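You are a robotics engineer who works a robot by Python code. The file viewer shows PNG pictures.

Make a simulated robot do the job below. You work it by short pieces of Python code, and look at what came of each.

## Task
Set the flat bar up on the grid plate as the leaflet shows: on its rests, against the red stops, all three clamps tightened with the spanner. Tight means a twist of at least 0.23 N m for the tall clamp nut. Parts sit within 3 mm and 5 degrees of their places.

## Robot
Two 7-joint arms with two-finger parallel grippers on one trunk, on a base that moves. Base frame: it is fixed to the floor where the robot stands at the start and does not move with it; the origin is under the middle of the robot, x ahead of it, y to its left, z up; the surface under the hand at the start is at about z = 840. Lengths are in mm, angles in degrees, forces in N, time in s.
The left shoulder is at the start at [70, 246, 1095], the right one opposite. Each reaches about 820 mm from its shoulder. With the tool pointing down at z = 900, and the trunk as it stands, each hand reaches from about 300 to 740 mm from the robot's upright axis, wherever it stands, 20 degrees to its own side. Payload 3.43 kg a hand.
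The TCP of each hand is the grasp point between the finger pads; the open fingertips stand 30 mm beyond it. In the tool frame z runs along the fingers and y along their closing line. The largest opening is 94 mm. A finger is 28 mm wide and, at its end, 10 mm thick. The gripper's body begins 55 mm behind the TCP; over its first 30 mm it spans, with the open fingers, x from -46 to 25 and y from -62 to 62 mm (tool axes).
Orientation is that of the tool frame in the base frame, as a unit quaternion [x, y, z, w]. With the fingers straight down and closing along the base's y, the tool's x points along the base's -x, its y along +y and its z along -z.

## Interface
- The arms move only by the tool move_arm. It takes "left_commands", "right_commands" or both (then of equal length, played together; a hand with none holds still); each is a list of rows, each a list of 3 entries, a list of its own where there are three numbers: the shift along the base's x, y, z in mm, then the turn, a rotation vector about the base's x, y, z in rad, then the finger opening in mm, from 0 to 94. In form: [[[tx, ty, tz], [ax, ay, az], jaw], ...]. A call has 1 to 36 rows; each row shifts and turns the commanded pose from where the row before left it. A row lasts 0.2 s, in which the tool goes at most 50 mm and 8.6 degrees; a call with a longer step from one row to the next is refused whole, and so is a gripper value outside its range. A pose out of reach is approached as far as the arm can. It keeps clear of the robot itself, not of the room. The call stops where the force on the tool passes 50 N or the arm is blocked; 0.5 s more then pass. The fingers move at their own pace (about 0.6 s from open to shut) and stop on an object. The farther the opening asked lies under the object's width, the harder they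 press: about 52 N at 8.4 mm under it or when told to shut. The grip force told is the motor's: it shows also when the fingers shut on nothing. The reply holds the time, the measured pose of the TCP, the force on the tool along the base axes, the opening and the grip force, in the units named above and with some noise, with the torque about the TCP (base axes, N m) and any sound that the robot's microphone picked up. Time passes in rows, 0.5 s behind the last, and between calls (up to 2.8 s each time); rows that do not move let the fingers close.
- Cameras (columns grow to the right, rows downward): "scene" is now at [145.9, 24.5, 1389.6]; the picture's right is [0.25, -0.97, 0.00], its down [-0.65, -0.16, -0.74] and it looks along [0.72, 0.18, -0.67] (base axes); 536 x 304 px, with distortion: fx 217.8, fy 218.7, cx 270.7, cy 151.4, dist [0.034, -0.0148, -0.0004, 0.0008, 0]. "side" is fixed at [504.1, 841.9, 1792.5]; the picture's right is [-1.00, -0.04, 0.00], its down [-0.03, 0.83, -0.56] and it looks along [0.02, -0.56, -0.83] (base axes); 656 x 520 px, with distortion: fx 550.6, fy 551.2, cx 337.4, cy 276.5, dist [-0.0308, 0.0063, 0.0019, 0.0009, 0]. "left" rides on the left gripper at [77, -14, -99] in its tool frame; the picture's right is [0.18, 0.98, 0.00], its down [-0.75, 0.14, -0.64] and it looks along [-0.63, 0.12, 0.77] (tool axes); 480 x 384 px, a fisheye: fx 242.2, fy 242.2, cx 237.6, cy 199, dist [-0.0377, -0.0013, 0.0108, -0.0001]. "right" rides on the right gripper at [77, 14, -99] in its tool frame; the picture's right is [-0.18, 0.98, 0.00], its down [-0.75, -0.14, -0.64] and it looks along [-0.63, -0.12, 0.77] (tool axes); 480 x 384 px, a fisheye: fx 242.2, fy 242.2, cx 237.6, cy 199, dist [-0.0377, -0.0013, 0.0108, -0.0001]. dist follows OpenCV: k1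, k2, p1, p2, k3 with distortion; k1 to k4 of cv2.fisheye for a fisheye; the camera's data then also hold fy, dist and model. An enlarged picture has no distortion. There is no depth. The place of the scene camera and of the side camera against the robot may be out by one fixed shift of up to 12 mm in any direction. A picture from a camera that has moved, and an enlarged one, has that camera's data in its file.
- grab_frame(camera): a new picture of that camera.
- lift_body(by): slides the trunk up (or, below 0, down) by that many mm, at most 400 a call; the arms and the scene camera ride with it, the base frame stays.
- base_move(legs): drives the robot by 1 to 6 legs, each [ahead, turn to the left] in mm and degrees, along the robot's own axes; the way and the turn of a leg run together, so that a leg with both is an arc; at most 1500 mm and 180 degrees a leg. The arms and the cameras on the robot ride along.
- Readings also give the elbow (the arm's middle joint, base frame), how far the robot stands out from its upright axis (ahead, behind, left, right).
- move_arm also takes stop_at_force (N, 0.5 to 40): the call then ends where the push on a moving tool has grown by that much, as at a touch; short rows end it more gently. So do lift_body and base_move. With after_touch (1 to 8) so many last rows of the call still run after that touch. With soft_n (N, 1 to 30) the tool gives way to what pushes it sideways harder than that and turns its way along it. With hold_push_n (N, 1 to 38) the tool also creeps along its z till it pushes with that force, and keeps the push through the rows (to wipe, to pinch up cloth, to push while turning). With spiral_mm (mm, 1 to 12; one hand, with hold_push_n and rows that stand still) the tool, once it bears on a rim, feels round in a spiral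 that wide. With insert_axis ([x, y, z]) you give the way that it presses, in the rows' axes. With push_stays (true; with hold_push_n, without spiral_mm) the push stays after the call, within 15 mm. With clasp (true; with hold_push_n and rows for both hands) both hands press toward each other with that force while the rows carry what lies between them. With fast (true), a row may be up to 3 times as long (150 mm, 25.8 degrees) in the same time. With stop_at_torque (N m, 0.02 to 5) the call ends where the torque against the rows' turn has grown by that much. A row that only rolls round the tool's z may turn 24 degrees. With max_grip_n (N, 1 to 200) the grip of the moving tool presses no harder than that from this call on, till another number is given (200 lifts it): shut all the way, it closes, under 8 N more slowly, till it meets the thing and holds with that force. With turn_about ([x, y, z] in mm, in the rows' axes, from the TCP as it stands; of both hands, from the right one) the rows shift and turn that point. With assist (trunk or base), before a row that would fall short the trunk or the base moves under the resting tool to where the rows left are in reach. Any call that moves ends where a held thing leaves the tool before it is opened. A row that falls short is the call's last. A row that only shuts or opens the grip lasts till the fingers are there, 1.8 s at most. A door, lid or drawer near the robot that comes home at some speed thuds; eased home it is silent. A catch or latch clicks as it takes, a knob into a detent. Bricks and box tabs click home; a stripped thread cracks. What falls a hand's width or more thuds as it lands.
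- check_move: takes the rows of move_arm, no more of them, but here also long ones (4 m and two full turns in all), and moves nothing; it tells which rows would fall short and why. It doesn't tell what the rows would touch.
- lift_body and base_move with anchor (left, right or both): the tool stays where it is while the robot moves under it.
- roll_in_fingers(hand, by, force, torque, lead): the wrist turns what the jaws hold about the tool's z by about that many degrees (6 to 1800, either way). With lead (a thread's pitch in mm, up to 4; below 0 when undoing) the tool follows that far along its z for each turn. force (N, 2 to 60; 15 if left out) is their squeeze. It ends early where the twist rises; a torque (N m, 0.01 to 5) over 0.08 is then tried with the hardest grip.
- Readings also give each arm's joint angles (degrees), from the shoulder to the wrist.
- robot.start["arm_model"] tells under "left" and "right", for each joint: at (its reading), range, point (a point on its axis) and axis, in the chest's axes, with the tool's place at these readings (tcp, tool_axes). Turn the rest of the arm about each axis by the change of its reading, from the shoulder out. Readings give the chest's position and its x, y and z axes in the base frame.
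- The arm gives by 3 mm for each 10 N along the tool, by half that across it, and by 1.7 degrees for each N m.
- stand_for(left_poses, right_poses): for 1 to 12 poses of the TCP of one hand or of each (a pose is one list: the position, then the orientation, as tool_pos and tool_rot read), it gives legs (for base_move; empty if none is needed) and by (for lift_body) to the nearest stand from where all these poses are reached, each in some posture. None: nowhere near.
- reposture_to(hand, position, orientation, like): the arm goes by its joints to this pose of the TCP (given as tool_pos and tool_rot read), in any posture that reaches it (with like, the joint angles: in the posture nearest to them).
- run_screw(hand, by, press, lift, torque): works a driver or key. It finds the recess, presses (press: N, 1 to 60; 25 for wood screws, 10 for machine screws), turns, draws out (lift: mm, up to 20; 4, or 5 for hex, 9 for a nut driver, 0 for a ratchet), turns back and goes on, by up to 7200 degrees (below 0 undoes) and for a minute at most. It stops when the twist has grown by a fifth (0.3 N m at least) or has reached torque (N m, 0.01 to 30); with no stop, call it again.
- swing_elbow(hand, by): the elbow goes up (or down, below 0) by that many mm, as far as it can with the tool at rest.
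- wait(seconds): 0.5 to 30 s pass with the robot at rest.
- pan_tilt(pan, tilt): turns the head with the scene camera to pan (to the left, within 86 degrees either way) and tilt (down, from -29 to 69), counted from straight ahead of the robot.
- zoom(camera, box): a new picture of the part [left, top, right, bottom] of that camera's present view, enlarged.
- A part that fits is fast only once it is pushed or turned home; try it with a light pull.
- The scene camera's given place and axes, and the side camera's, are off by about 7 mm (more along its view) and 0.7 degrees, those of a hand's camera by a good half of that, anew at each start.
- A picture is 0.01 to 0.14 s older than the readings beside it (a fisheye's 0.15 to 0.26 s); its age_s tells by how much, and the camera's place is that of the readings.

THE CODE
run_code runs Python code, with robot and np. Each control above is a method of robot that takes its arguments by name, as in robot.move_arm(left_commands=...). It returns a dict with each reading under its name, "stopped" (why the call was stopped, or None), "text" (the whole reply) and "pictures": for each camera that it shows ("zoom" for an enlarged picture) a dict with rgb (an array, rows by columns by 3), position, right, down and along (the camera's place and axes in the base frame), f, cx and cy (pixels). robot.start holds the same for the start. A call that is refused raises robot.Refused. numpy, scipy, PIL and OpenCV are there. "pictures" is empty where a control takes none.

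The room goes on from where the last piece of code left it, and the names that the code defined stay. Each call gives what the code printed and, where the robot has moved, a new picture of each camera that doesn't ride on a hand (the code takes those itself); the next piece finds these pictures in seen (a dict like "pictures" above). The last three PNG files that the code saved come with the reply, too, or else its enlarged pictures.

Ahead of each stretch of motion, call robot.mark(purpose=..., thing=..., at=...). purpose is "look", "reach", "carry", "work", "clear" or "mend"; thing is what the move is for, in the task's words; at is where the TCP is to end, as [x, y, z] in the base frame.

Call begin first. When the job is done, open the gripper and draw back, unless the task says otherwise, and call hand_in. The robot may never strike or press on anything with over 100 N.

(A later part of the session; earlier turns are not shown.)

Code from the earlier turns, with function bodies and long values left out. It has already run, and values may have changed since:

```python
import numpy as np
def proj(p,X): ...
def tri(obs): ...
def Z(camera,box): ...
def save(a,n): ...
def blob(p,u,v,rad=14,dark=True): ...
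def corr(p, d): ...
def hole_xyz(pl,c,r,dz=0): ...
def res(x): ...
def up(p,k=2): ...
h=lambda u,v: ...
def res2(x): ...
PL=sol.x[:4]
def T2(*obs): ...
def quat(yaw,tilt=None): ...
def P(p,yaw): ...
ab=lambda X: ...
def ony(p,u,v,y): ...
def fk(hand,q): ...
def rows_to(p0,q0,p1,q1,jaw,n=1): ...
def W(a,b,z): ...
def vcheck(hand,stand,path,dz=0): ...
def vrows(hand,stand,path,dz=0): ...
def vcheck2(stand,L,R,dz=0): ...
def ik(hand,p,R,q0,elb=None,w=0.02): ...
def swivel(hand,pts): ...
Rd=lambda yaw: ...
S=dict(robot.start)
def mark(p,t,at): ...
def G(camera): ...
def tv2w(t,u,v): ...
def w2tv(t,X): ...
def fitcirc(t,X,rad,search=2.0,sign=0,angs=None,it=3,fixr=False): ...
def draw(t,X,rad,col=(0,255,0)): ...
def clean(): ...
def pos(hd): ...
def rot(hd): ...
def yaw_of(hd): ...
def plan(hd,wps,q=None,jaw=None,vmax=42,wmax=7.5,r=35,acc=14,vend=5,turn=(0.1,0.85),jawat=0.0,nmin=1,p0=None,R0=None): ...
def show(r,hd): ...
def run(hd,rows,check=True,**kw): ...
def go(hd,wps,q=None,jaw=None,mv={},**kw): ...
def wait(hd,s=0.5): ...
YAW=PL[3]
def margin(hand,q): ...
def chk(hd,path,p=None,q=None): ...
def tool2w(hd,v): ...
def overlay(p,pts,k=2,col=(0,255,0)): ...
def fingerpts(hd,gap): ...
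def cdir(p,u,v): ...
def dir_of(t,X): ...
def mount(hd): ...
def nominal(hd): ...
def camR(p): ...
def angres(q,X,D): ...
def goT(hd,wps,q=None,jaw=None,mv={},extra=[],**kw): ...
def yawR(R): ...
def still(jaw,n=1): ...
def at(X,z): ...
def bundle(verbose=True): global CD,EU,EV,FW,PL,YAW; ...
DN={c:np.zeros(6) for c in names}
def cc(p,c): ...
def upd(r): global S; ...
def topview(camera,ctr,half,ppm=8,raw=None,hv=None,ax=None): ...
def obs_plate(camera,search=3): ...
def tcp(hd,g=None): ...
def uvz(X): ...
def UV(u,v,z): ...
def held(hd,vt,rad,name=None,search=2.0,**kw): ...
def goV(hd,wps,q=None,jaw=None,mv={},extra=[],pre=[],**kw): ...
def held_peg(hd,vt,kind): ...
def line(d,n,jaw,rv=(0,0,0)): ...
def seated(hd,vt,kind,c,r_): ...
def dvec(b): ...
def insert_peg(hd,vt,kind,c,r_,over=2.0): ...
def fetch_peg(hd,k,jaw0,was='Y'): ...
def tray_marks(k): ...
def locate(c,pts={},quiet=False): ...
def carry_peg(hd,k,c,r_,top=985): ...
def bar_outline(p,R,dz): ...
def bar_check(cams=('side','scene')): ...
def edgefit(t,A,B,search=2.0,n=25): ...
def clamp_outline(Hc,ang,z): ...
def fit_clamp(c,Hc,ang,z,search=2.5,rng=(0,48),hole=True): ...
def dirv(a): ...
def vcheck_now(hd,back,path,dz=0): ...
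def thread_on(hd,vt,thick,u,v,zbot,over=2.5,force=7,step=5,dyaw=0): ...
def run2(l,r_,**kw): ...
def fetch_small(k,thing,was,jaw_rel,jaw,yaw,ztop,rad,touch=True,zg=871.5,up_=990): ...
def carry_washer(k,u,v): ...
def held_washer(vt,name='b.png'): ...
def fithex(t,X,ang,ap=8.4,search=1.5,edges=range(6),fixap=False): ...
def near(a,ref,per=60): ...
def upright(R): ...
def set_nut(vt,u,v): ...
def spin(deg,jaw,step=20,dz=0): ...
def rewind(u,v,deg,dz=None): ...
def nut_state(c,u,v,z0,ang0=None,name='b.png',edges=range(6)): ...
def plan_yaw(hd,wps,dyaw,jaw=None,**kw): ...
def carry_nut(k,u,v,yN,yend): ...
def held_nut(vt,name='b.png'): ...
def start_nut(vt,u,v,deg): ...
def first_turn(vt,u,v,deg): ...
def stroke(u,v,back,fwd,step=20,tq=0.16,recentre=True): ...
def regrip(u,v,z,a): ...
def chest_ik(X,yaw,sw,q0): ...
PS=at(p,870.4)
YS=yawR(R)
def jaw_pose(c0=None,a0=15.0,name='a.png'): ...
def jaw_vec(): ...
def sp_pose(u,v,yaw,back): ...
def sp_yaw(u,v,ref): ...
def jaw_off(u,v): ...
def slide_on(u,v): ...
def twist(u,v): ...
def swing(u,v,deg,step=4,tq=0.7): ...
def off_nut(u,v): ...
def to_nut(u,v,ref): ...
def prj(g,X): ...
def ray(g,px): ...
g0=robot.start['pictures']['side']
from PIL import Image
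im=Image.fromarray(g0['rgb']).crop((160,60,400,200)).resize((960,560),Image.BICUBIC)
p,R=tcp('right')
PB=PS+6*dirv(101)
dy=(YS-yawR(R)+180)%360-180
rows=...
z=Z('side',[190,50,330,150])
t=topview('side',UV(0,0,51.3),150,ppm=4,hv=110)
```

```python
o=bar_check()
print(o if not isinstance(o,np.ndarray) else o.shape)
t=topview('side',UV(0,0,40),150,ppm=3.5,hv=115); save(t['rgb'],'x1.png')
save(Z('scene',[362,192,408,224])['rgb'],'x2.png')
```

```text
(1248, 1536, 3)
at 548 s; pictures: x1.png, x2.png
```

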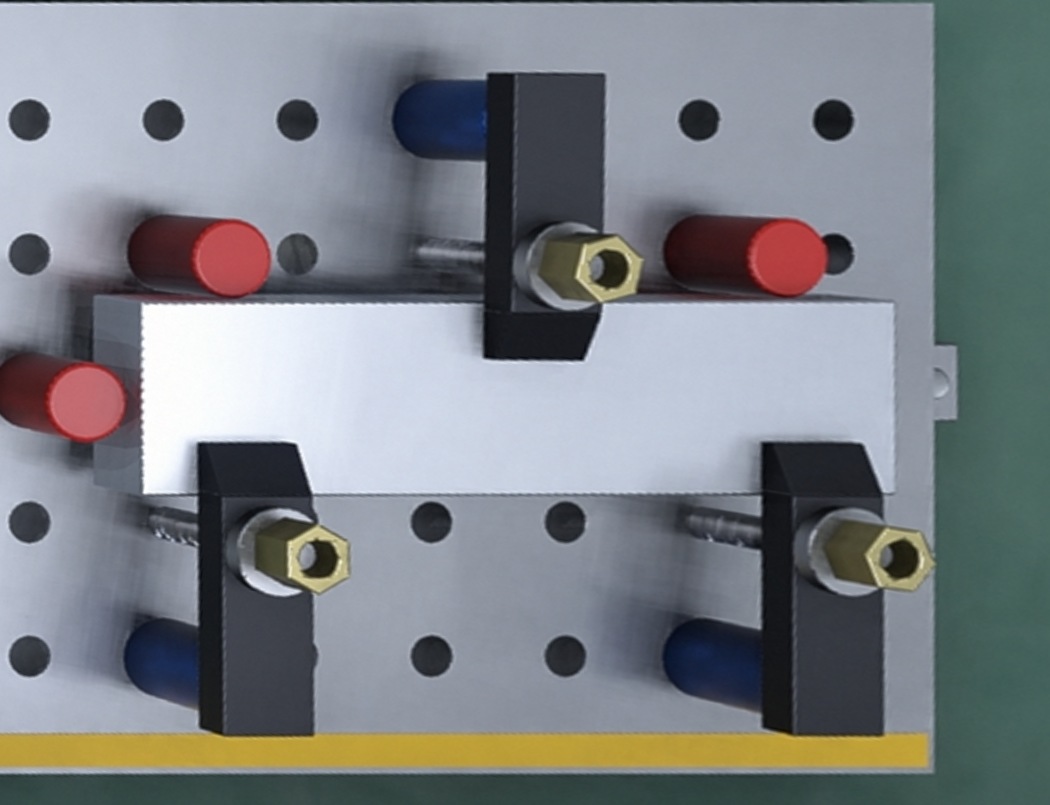

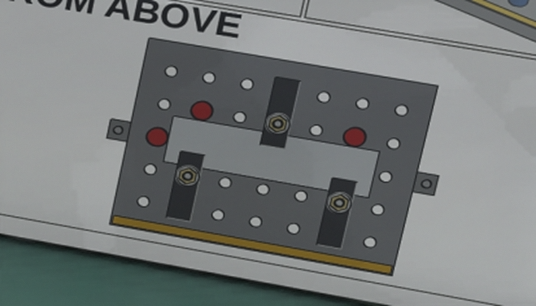

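```python
save(o,'x1.png')
ims=[Z('side',b)['rgb'] for b in ([325,305,361,341],[298,292,334,328],[290,228,326,264])]
save(np.hstack(ims),'x2.png')
ims=[Z('scene',b)['rgb'] for b in ([198,240,240,272],[272,250,304,274])]
h=min(i.shape[0] for i in ims); save(np.hstack([i[:h] for i in ims]),'x3.png')
```

```text
at 548 s; pictures: x1.png, x2.png, x3.png
```

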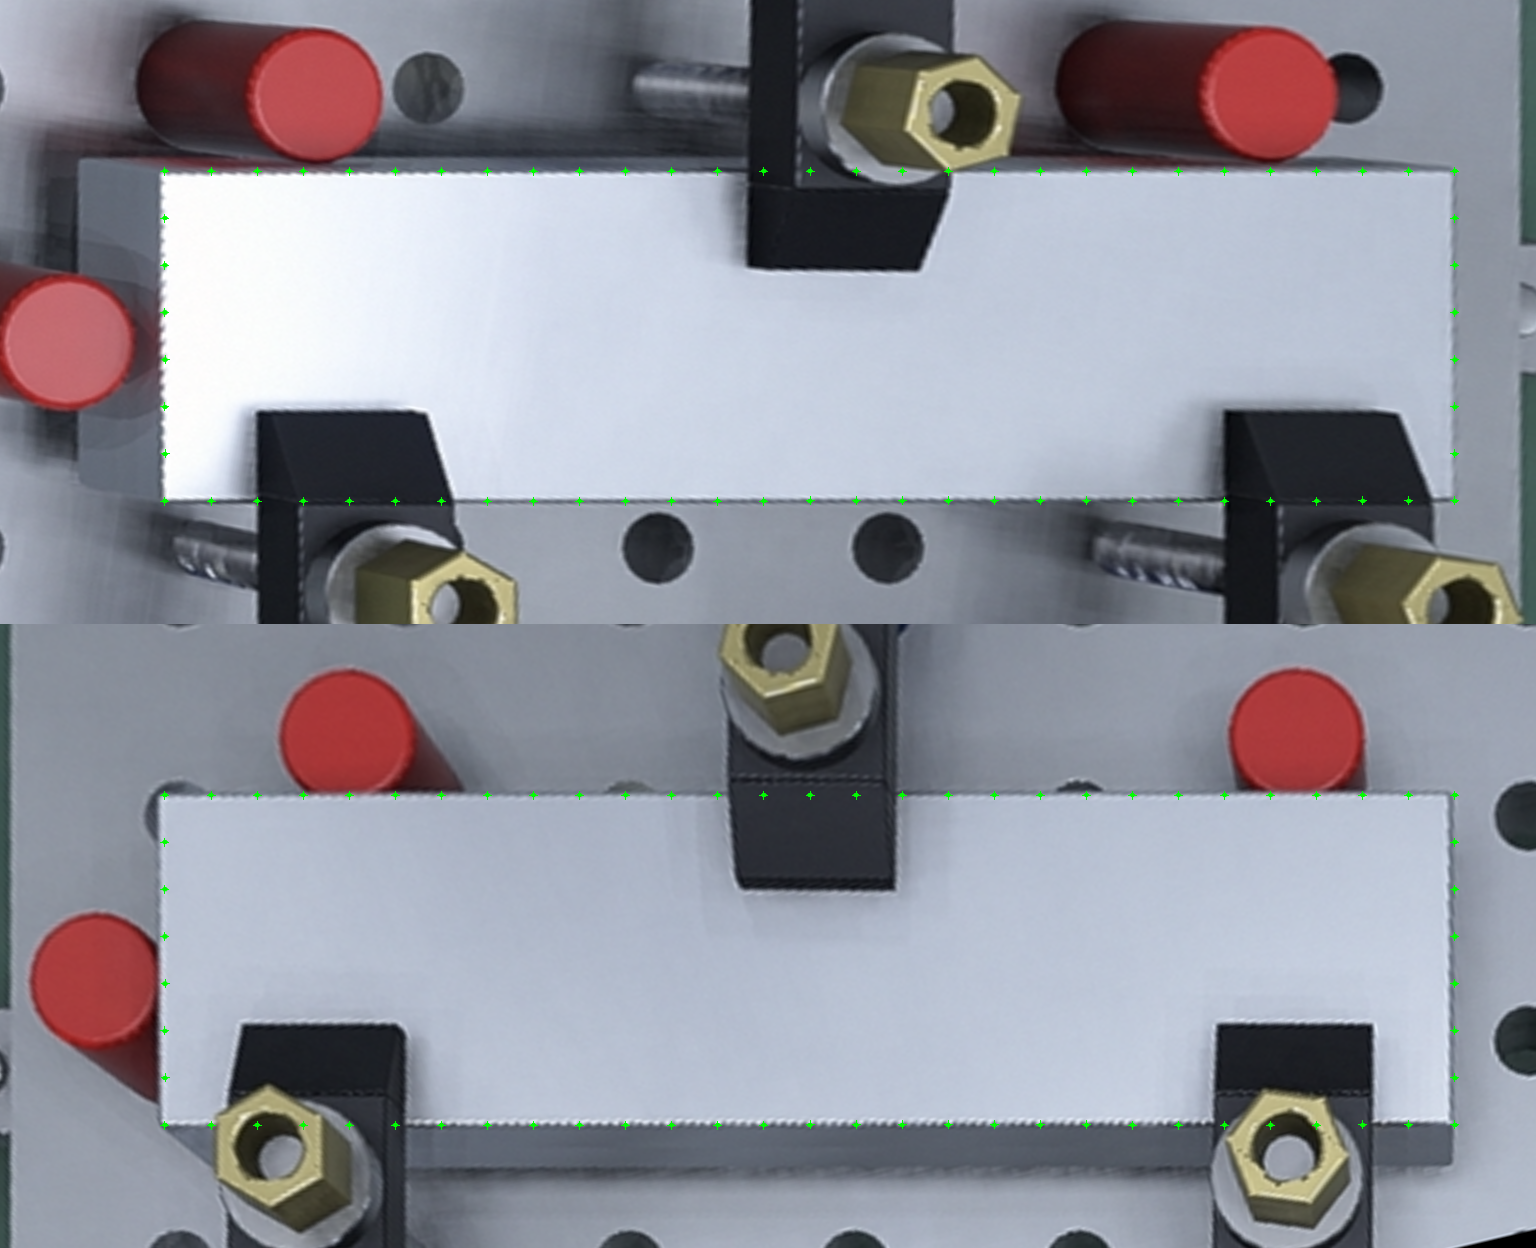

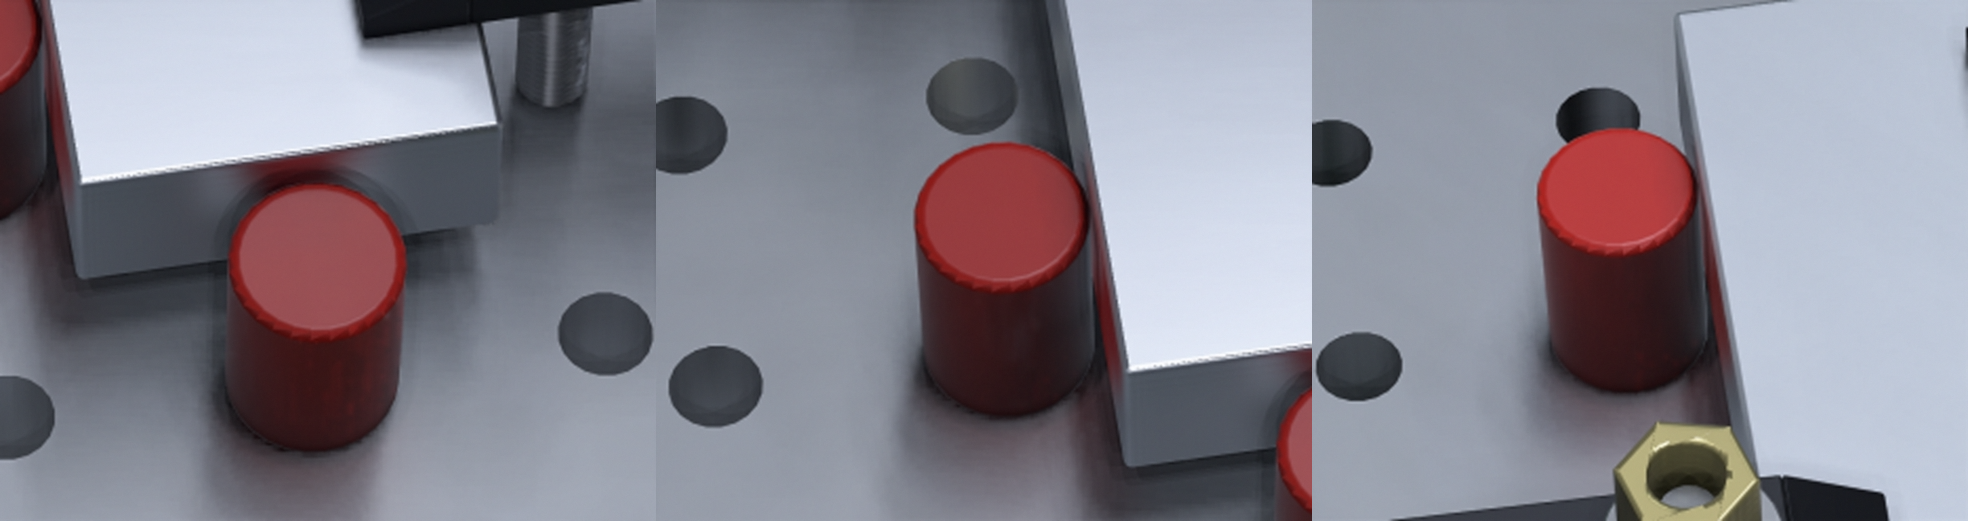

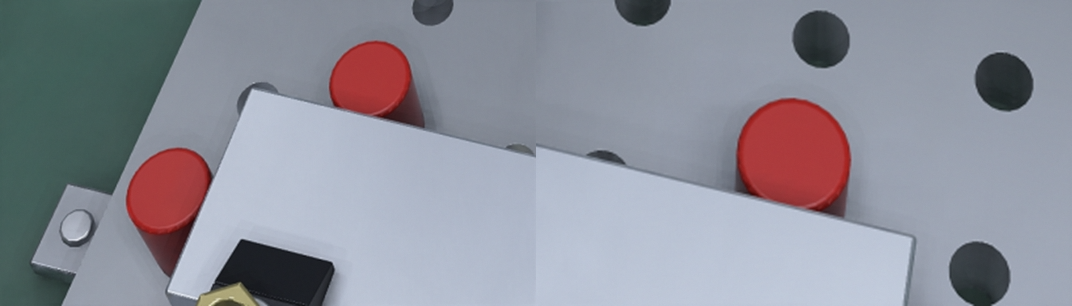

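```python
p=np.array(S['right_tool_pos']); mark('carry','spanner',at(PB,870.4))
r=run('right',line(np.array([0,0,-8.]),2,0)+line(np.array([0,0,-5.5]),4,0),stop_at_force=3)
save(Z('side',[205,80,305,125])['rgb'],'x1.png')
```

```text
t549.9 right p[796.3, -352.5, 871.5] yaw-168.86 tilt[-0.09, -0.24] F[1.0, 0.3, 1.2] T[0.02, 0.04, 0.07] gap17.9 grip51.8 | stopped in row 6 (right hand): the force on the tool changed by as much as was asked; the commanded pose now lies on the row's line, as far along as the tool got right joints allow a turn about the tool's z of: [320.0, -30.0] stops so far: 1 stopped in row 6 (right hand): the force on the tool changed by as much as was asked; the commanded pose now lies on the row's line, as far along as the tool got
at 550 s; pictures: scene, side, x1.png
```

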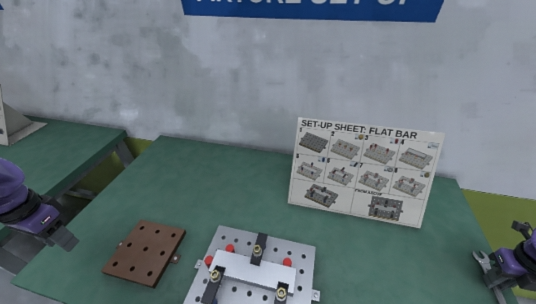

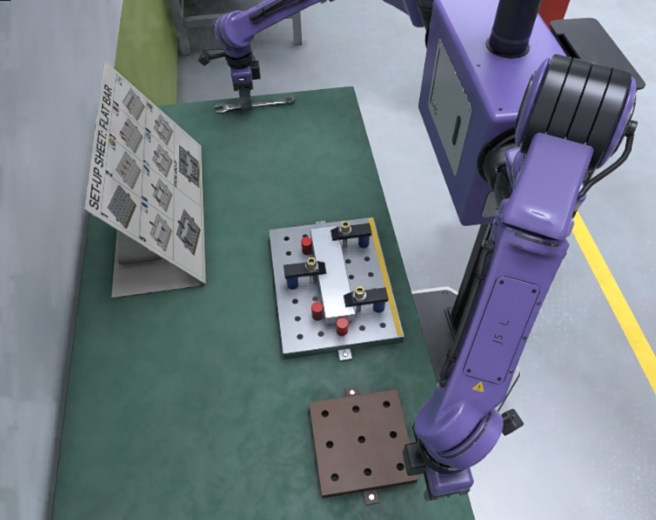

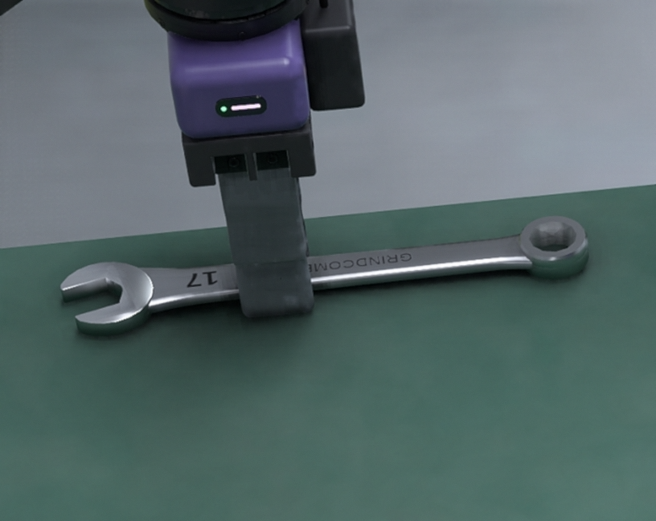

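```python
p=np.array(S['right_tool_pos']); end=np.array([720,-360,1010.])
mark('clear','spanner',end)
rows=still(40,3)+plan('right',[at(p,940),end],None,40,r=35,acc=12,vend=6)
r=run('right',rows)
save(Z('side',[205,80,305,125])['rgb'],'x1.png')
g0=robot.start['pictures']['side']; g=G('side')
save(np.hstack([g0['rgb'],g['rgb']]),'x2.png')
save(Z('side',[260,205,420,370])['rgb'],'x3.png')
print(S['left_finger_gap'],S['right_finger_gap'])
```

```text
t552.8 right p[719.2, -360.6, 1006.4] yaw-168.75 tilt[0.13, -0.1] F[-0.5, -0.2, -0.6] T[0.0, -0.03, -0.02] gap39.6 grip0.0 | None right joints allow a turn about the tool's z of: [300.0, -40.0] stops so far: 1
40.2 39.6
at 553 s; pictures: scene, side, x1.png, x2.png, x3.png
```

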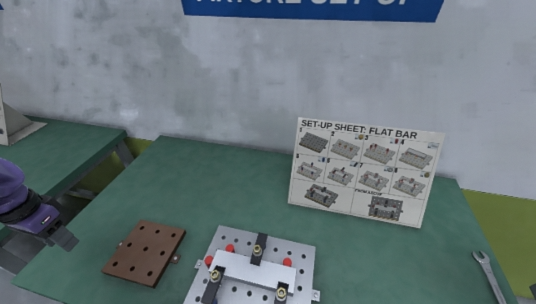

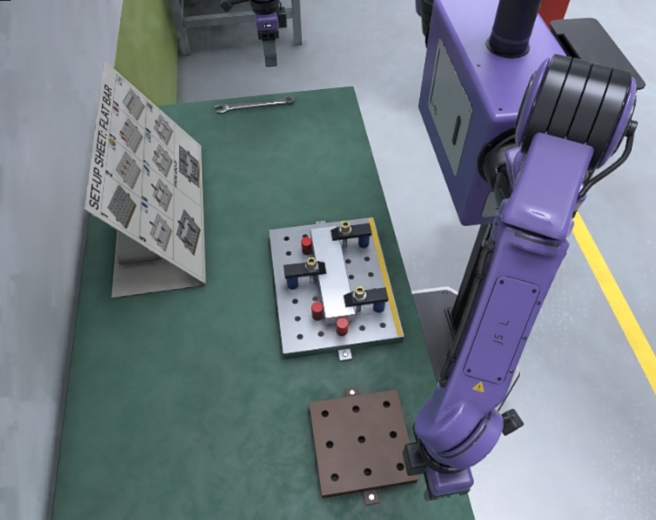

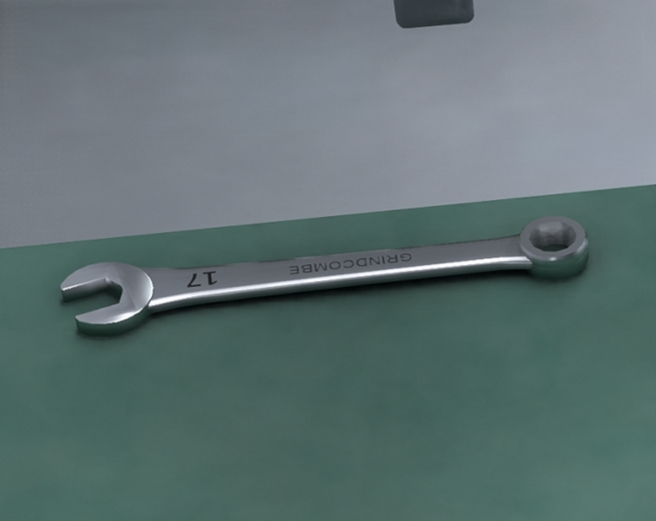

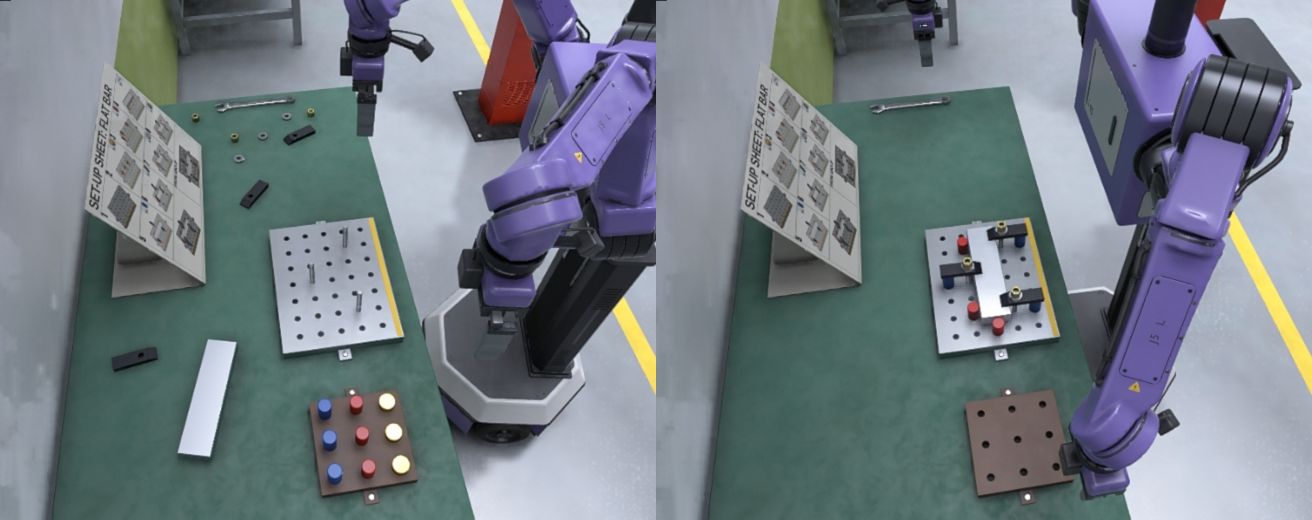

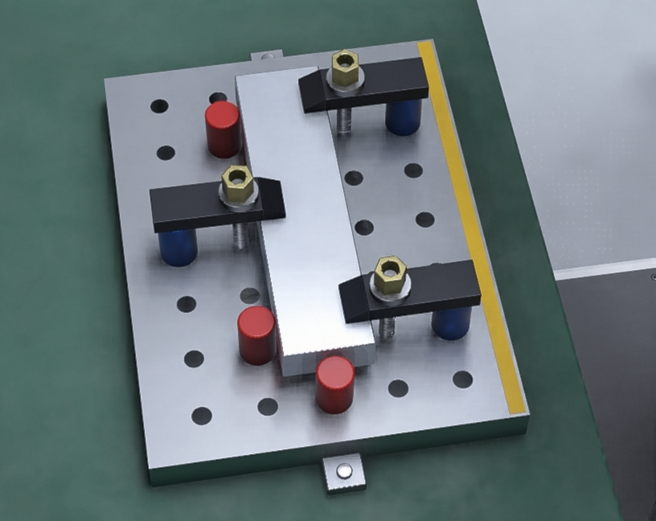

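Request:
hand_in()

```text
Handed in.
```

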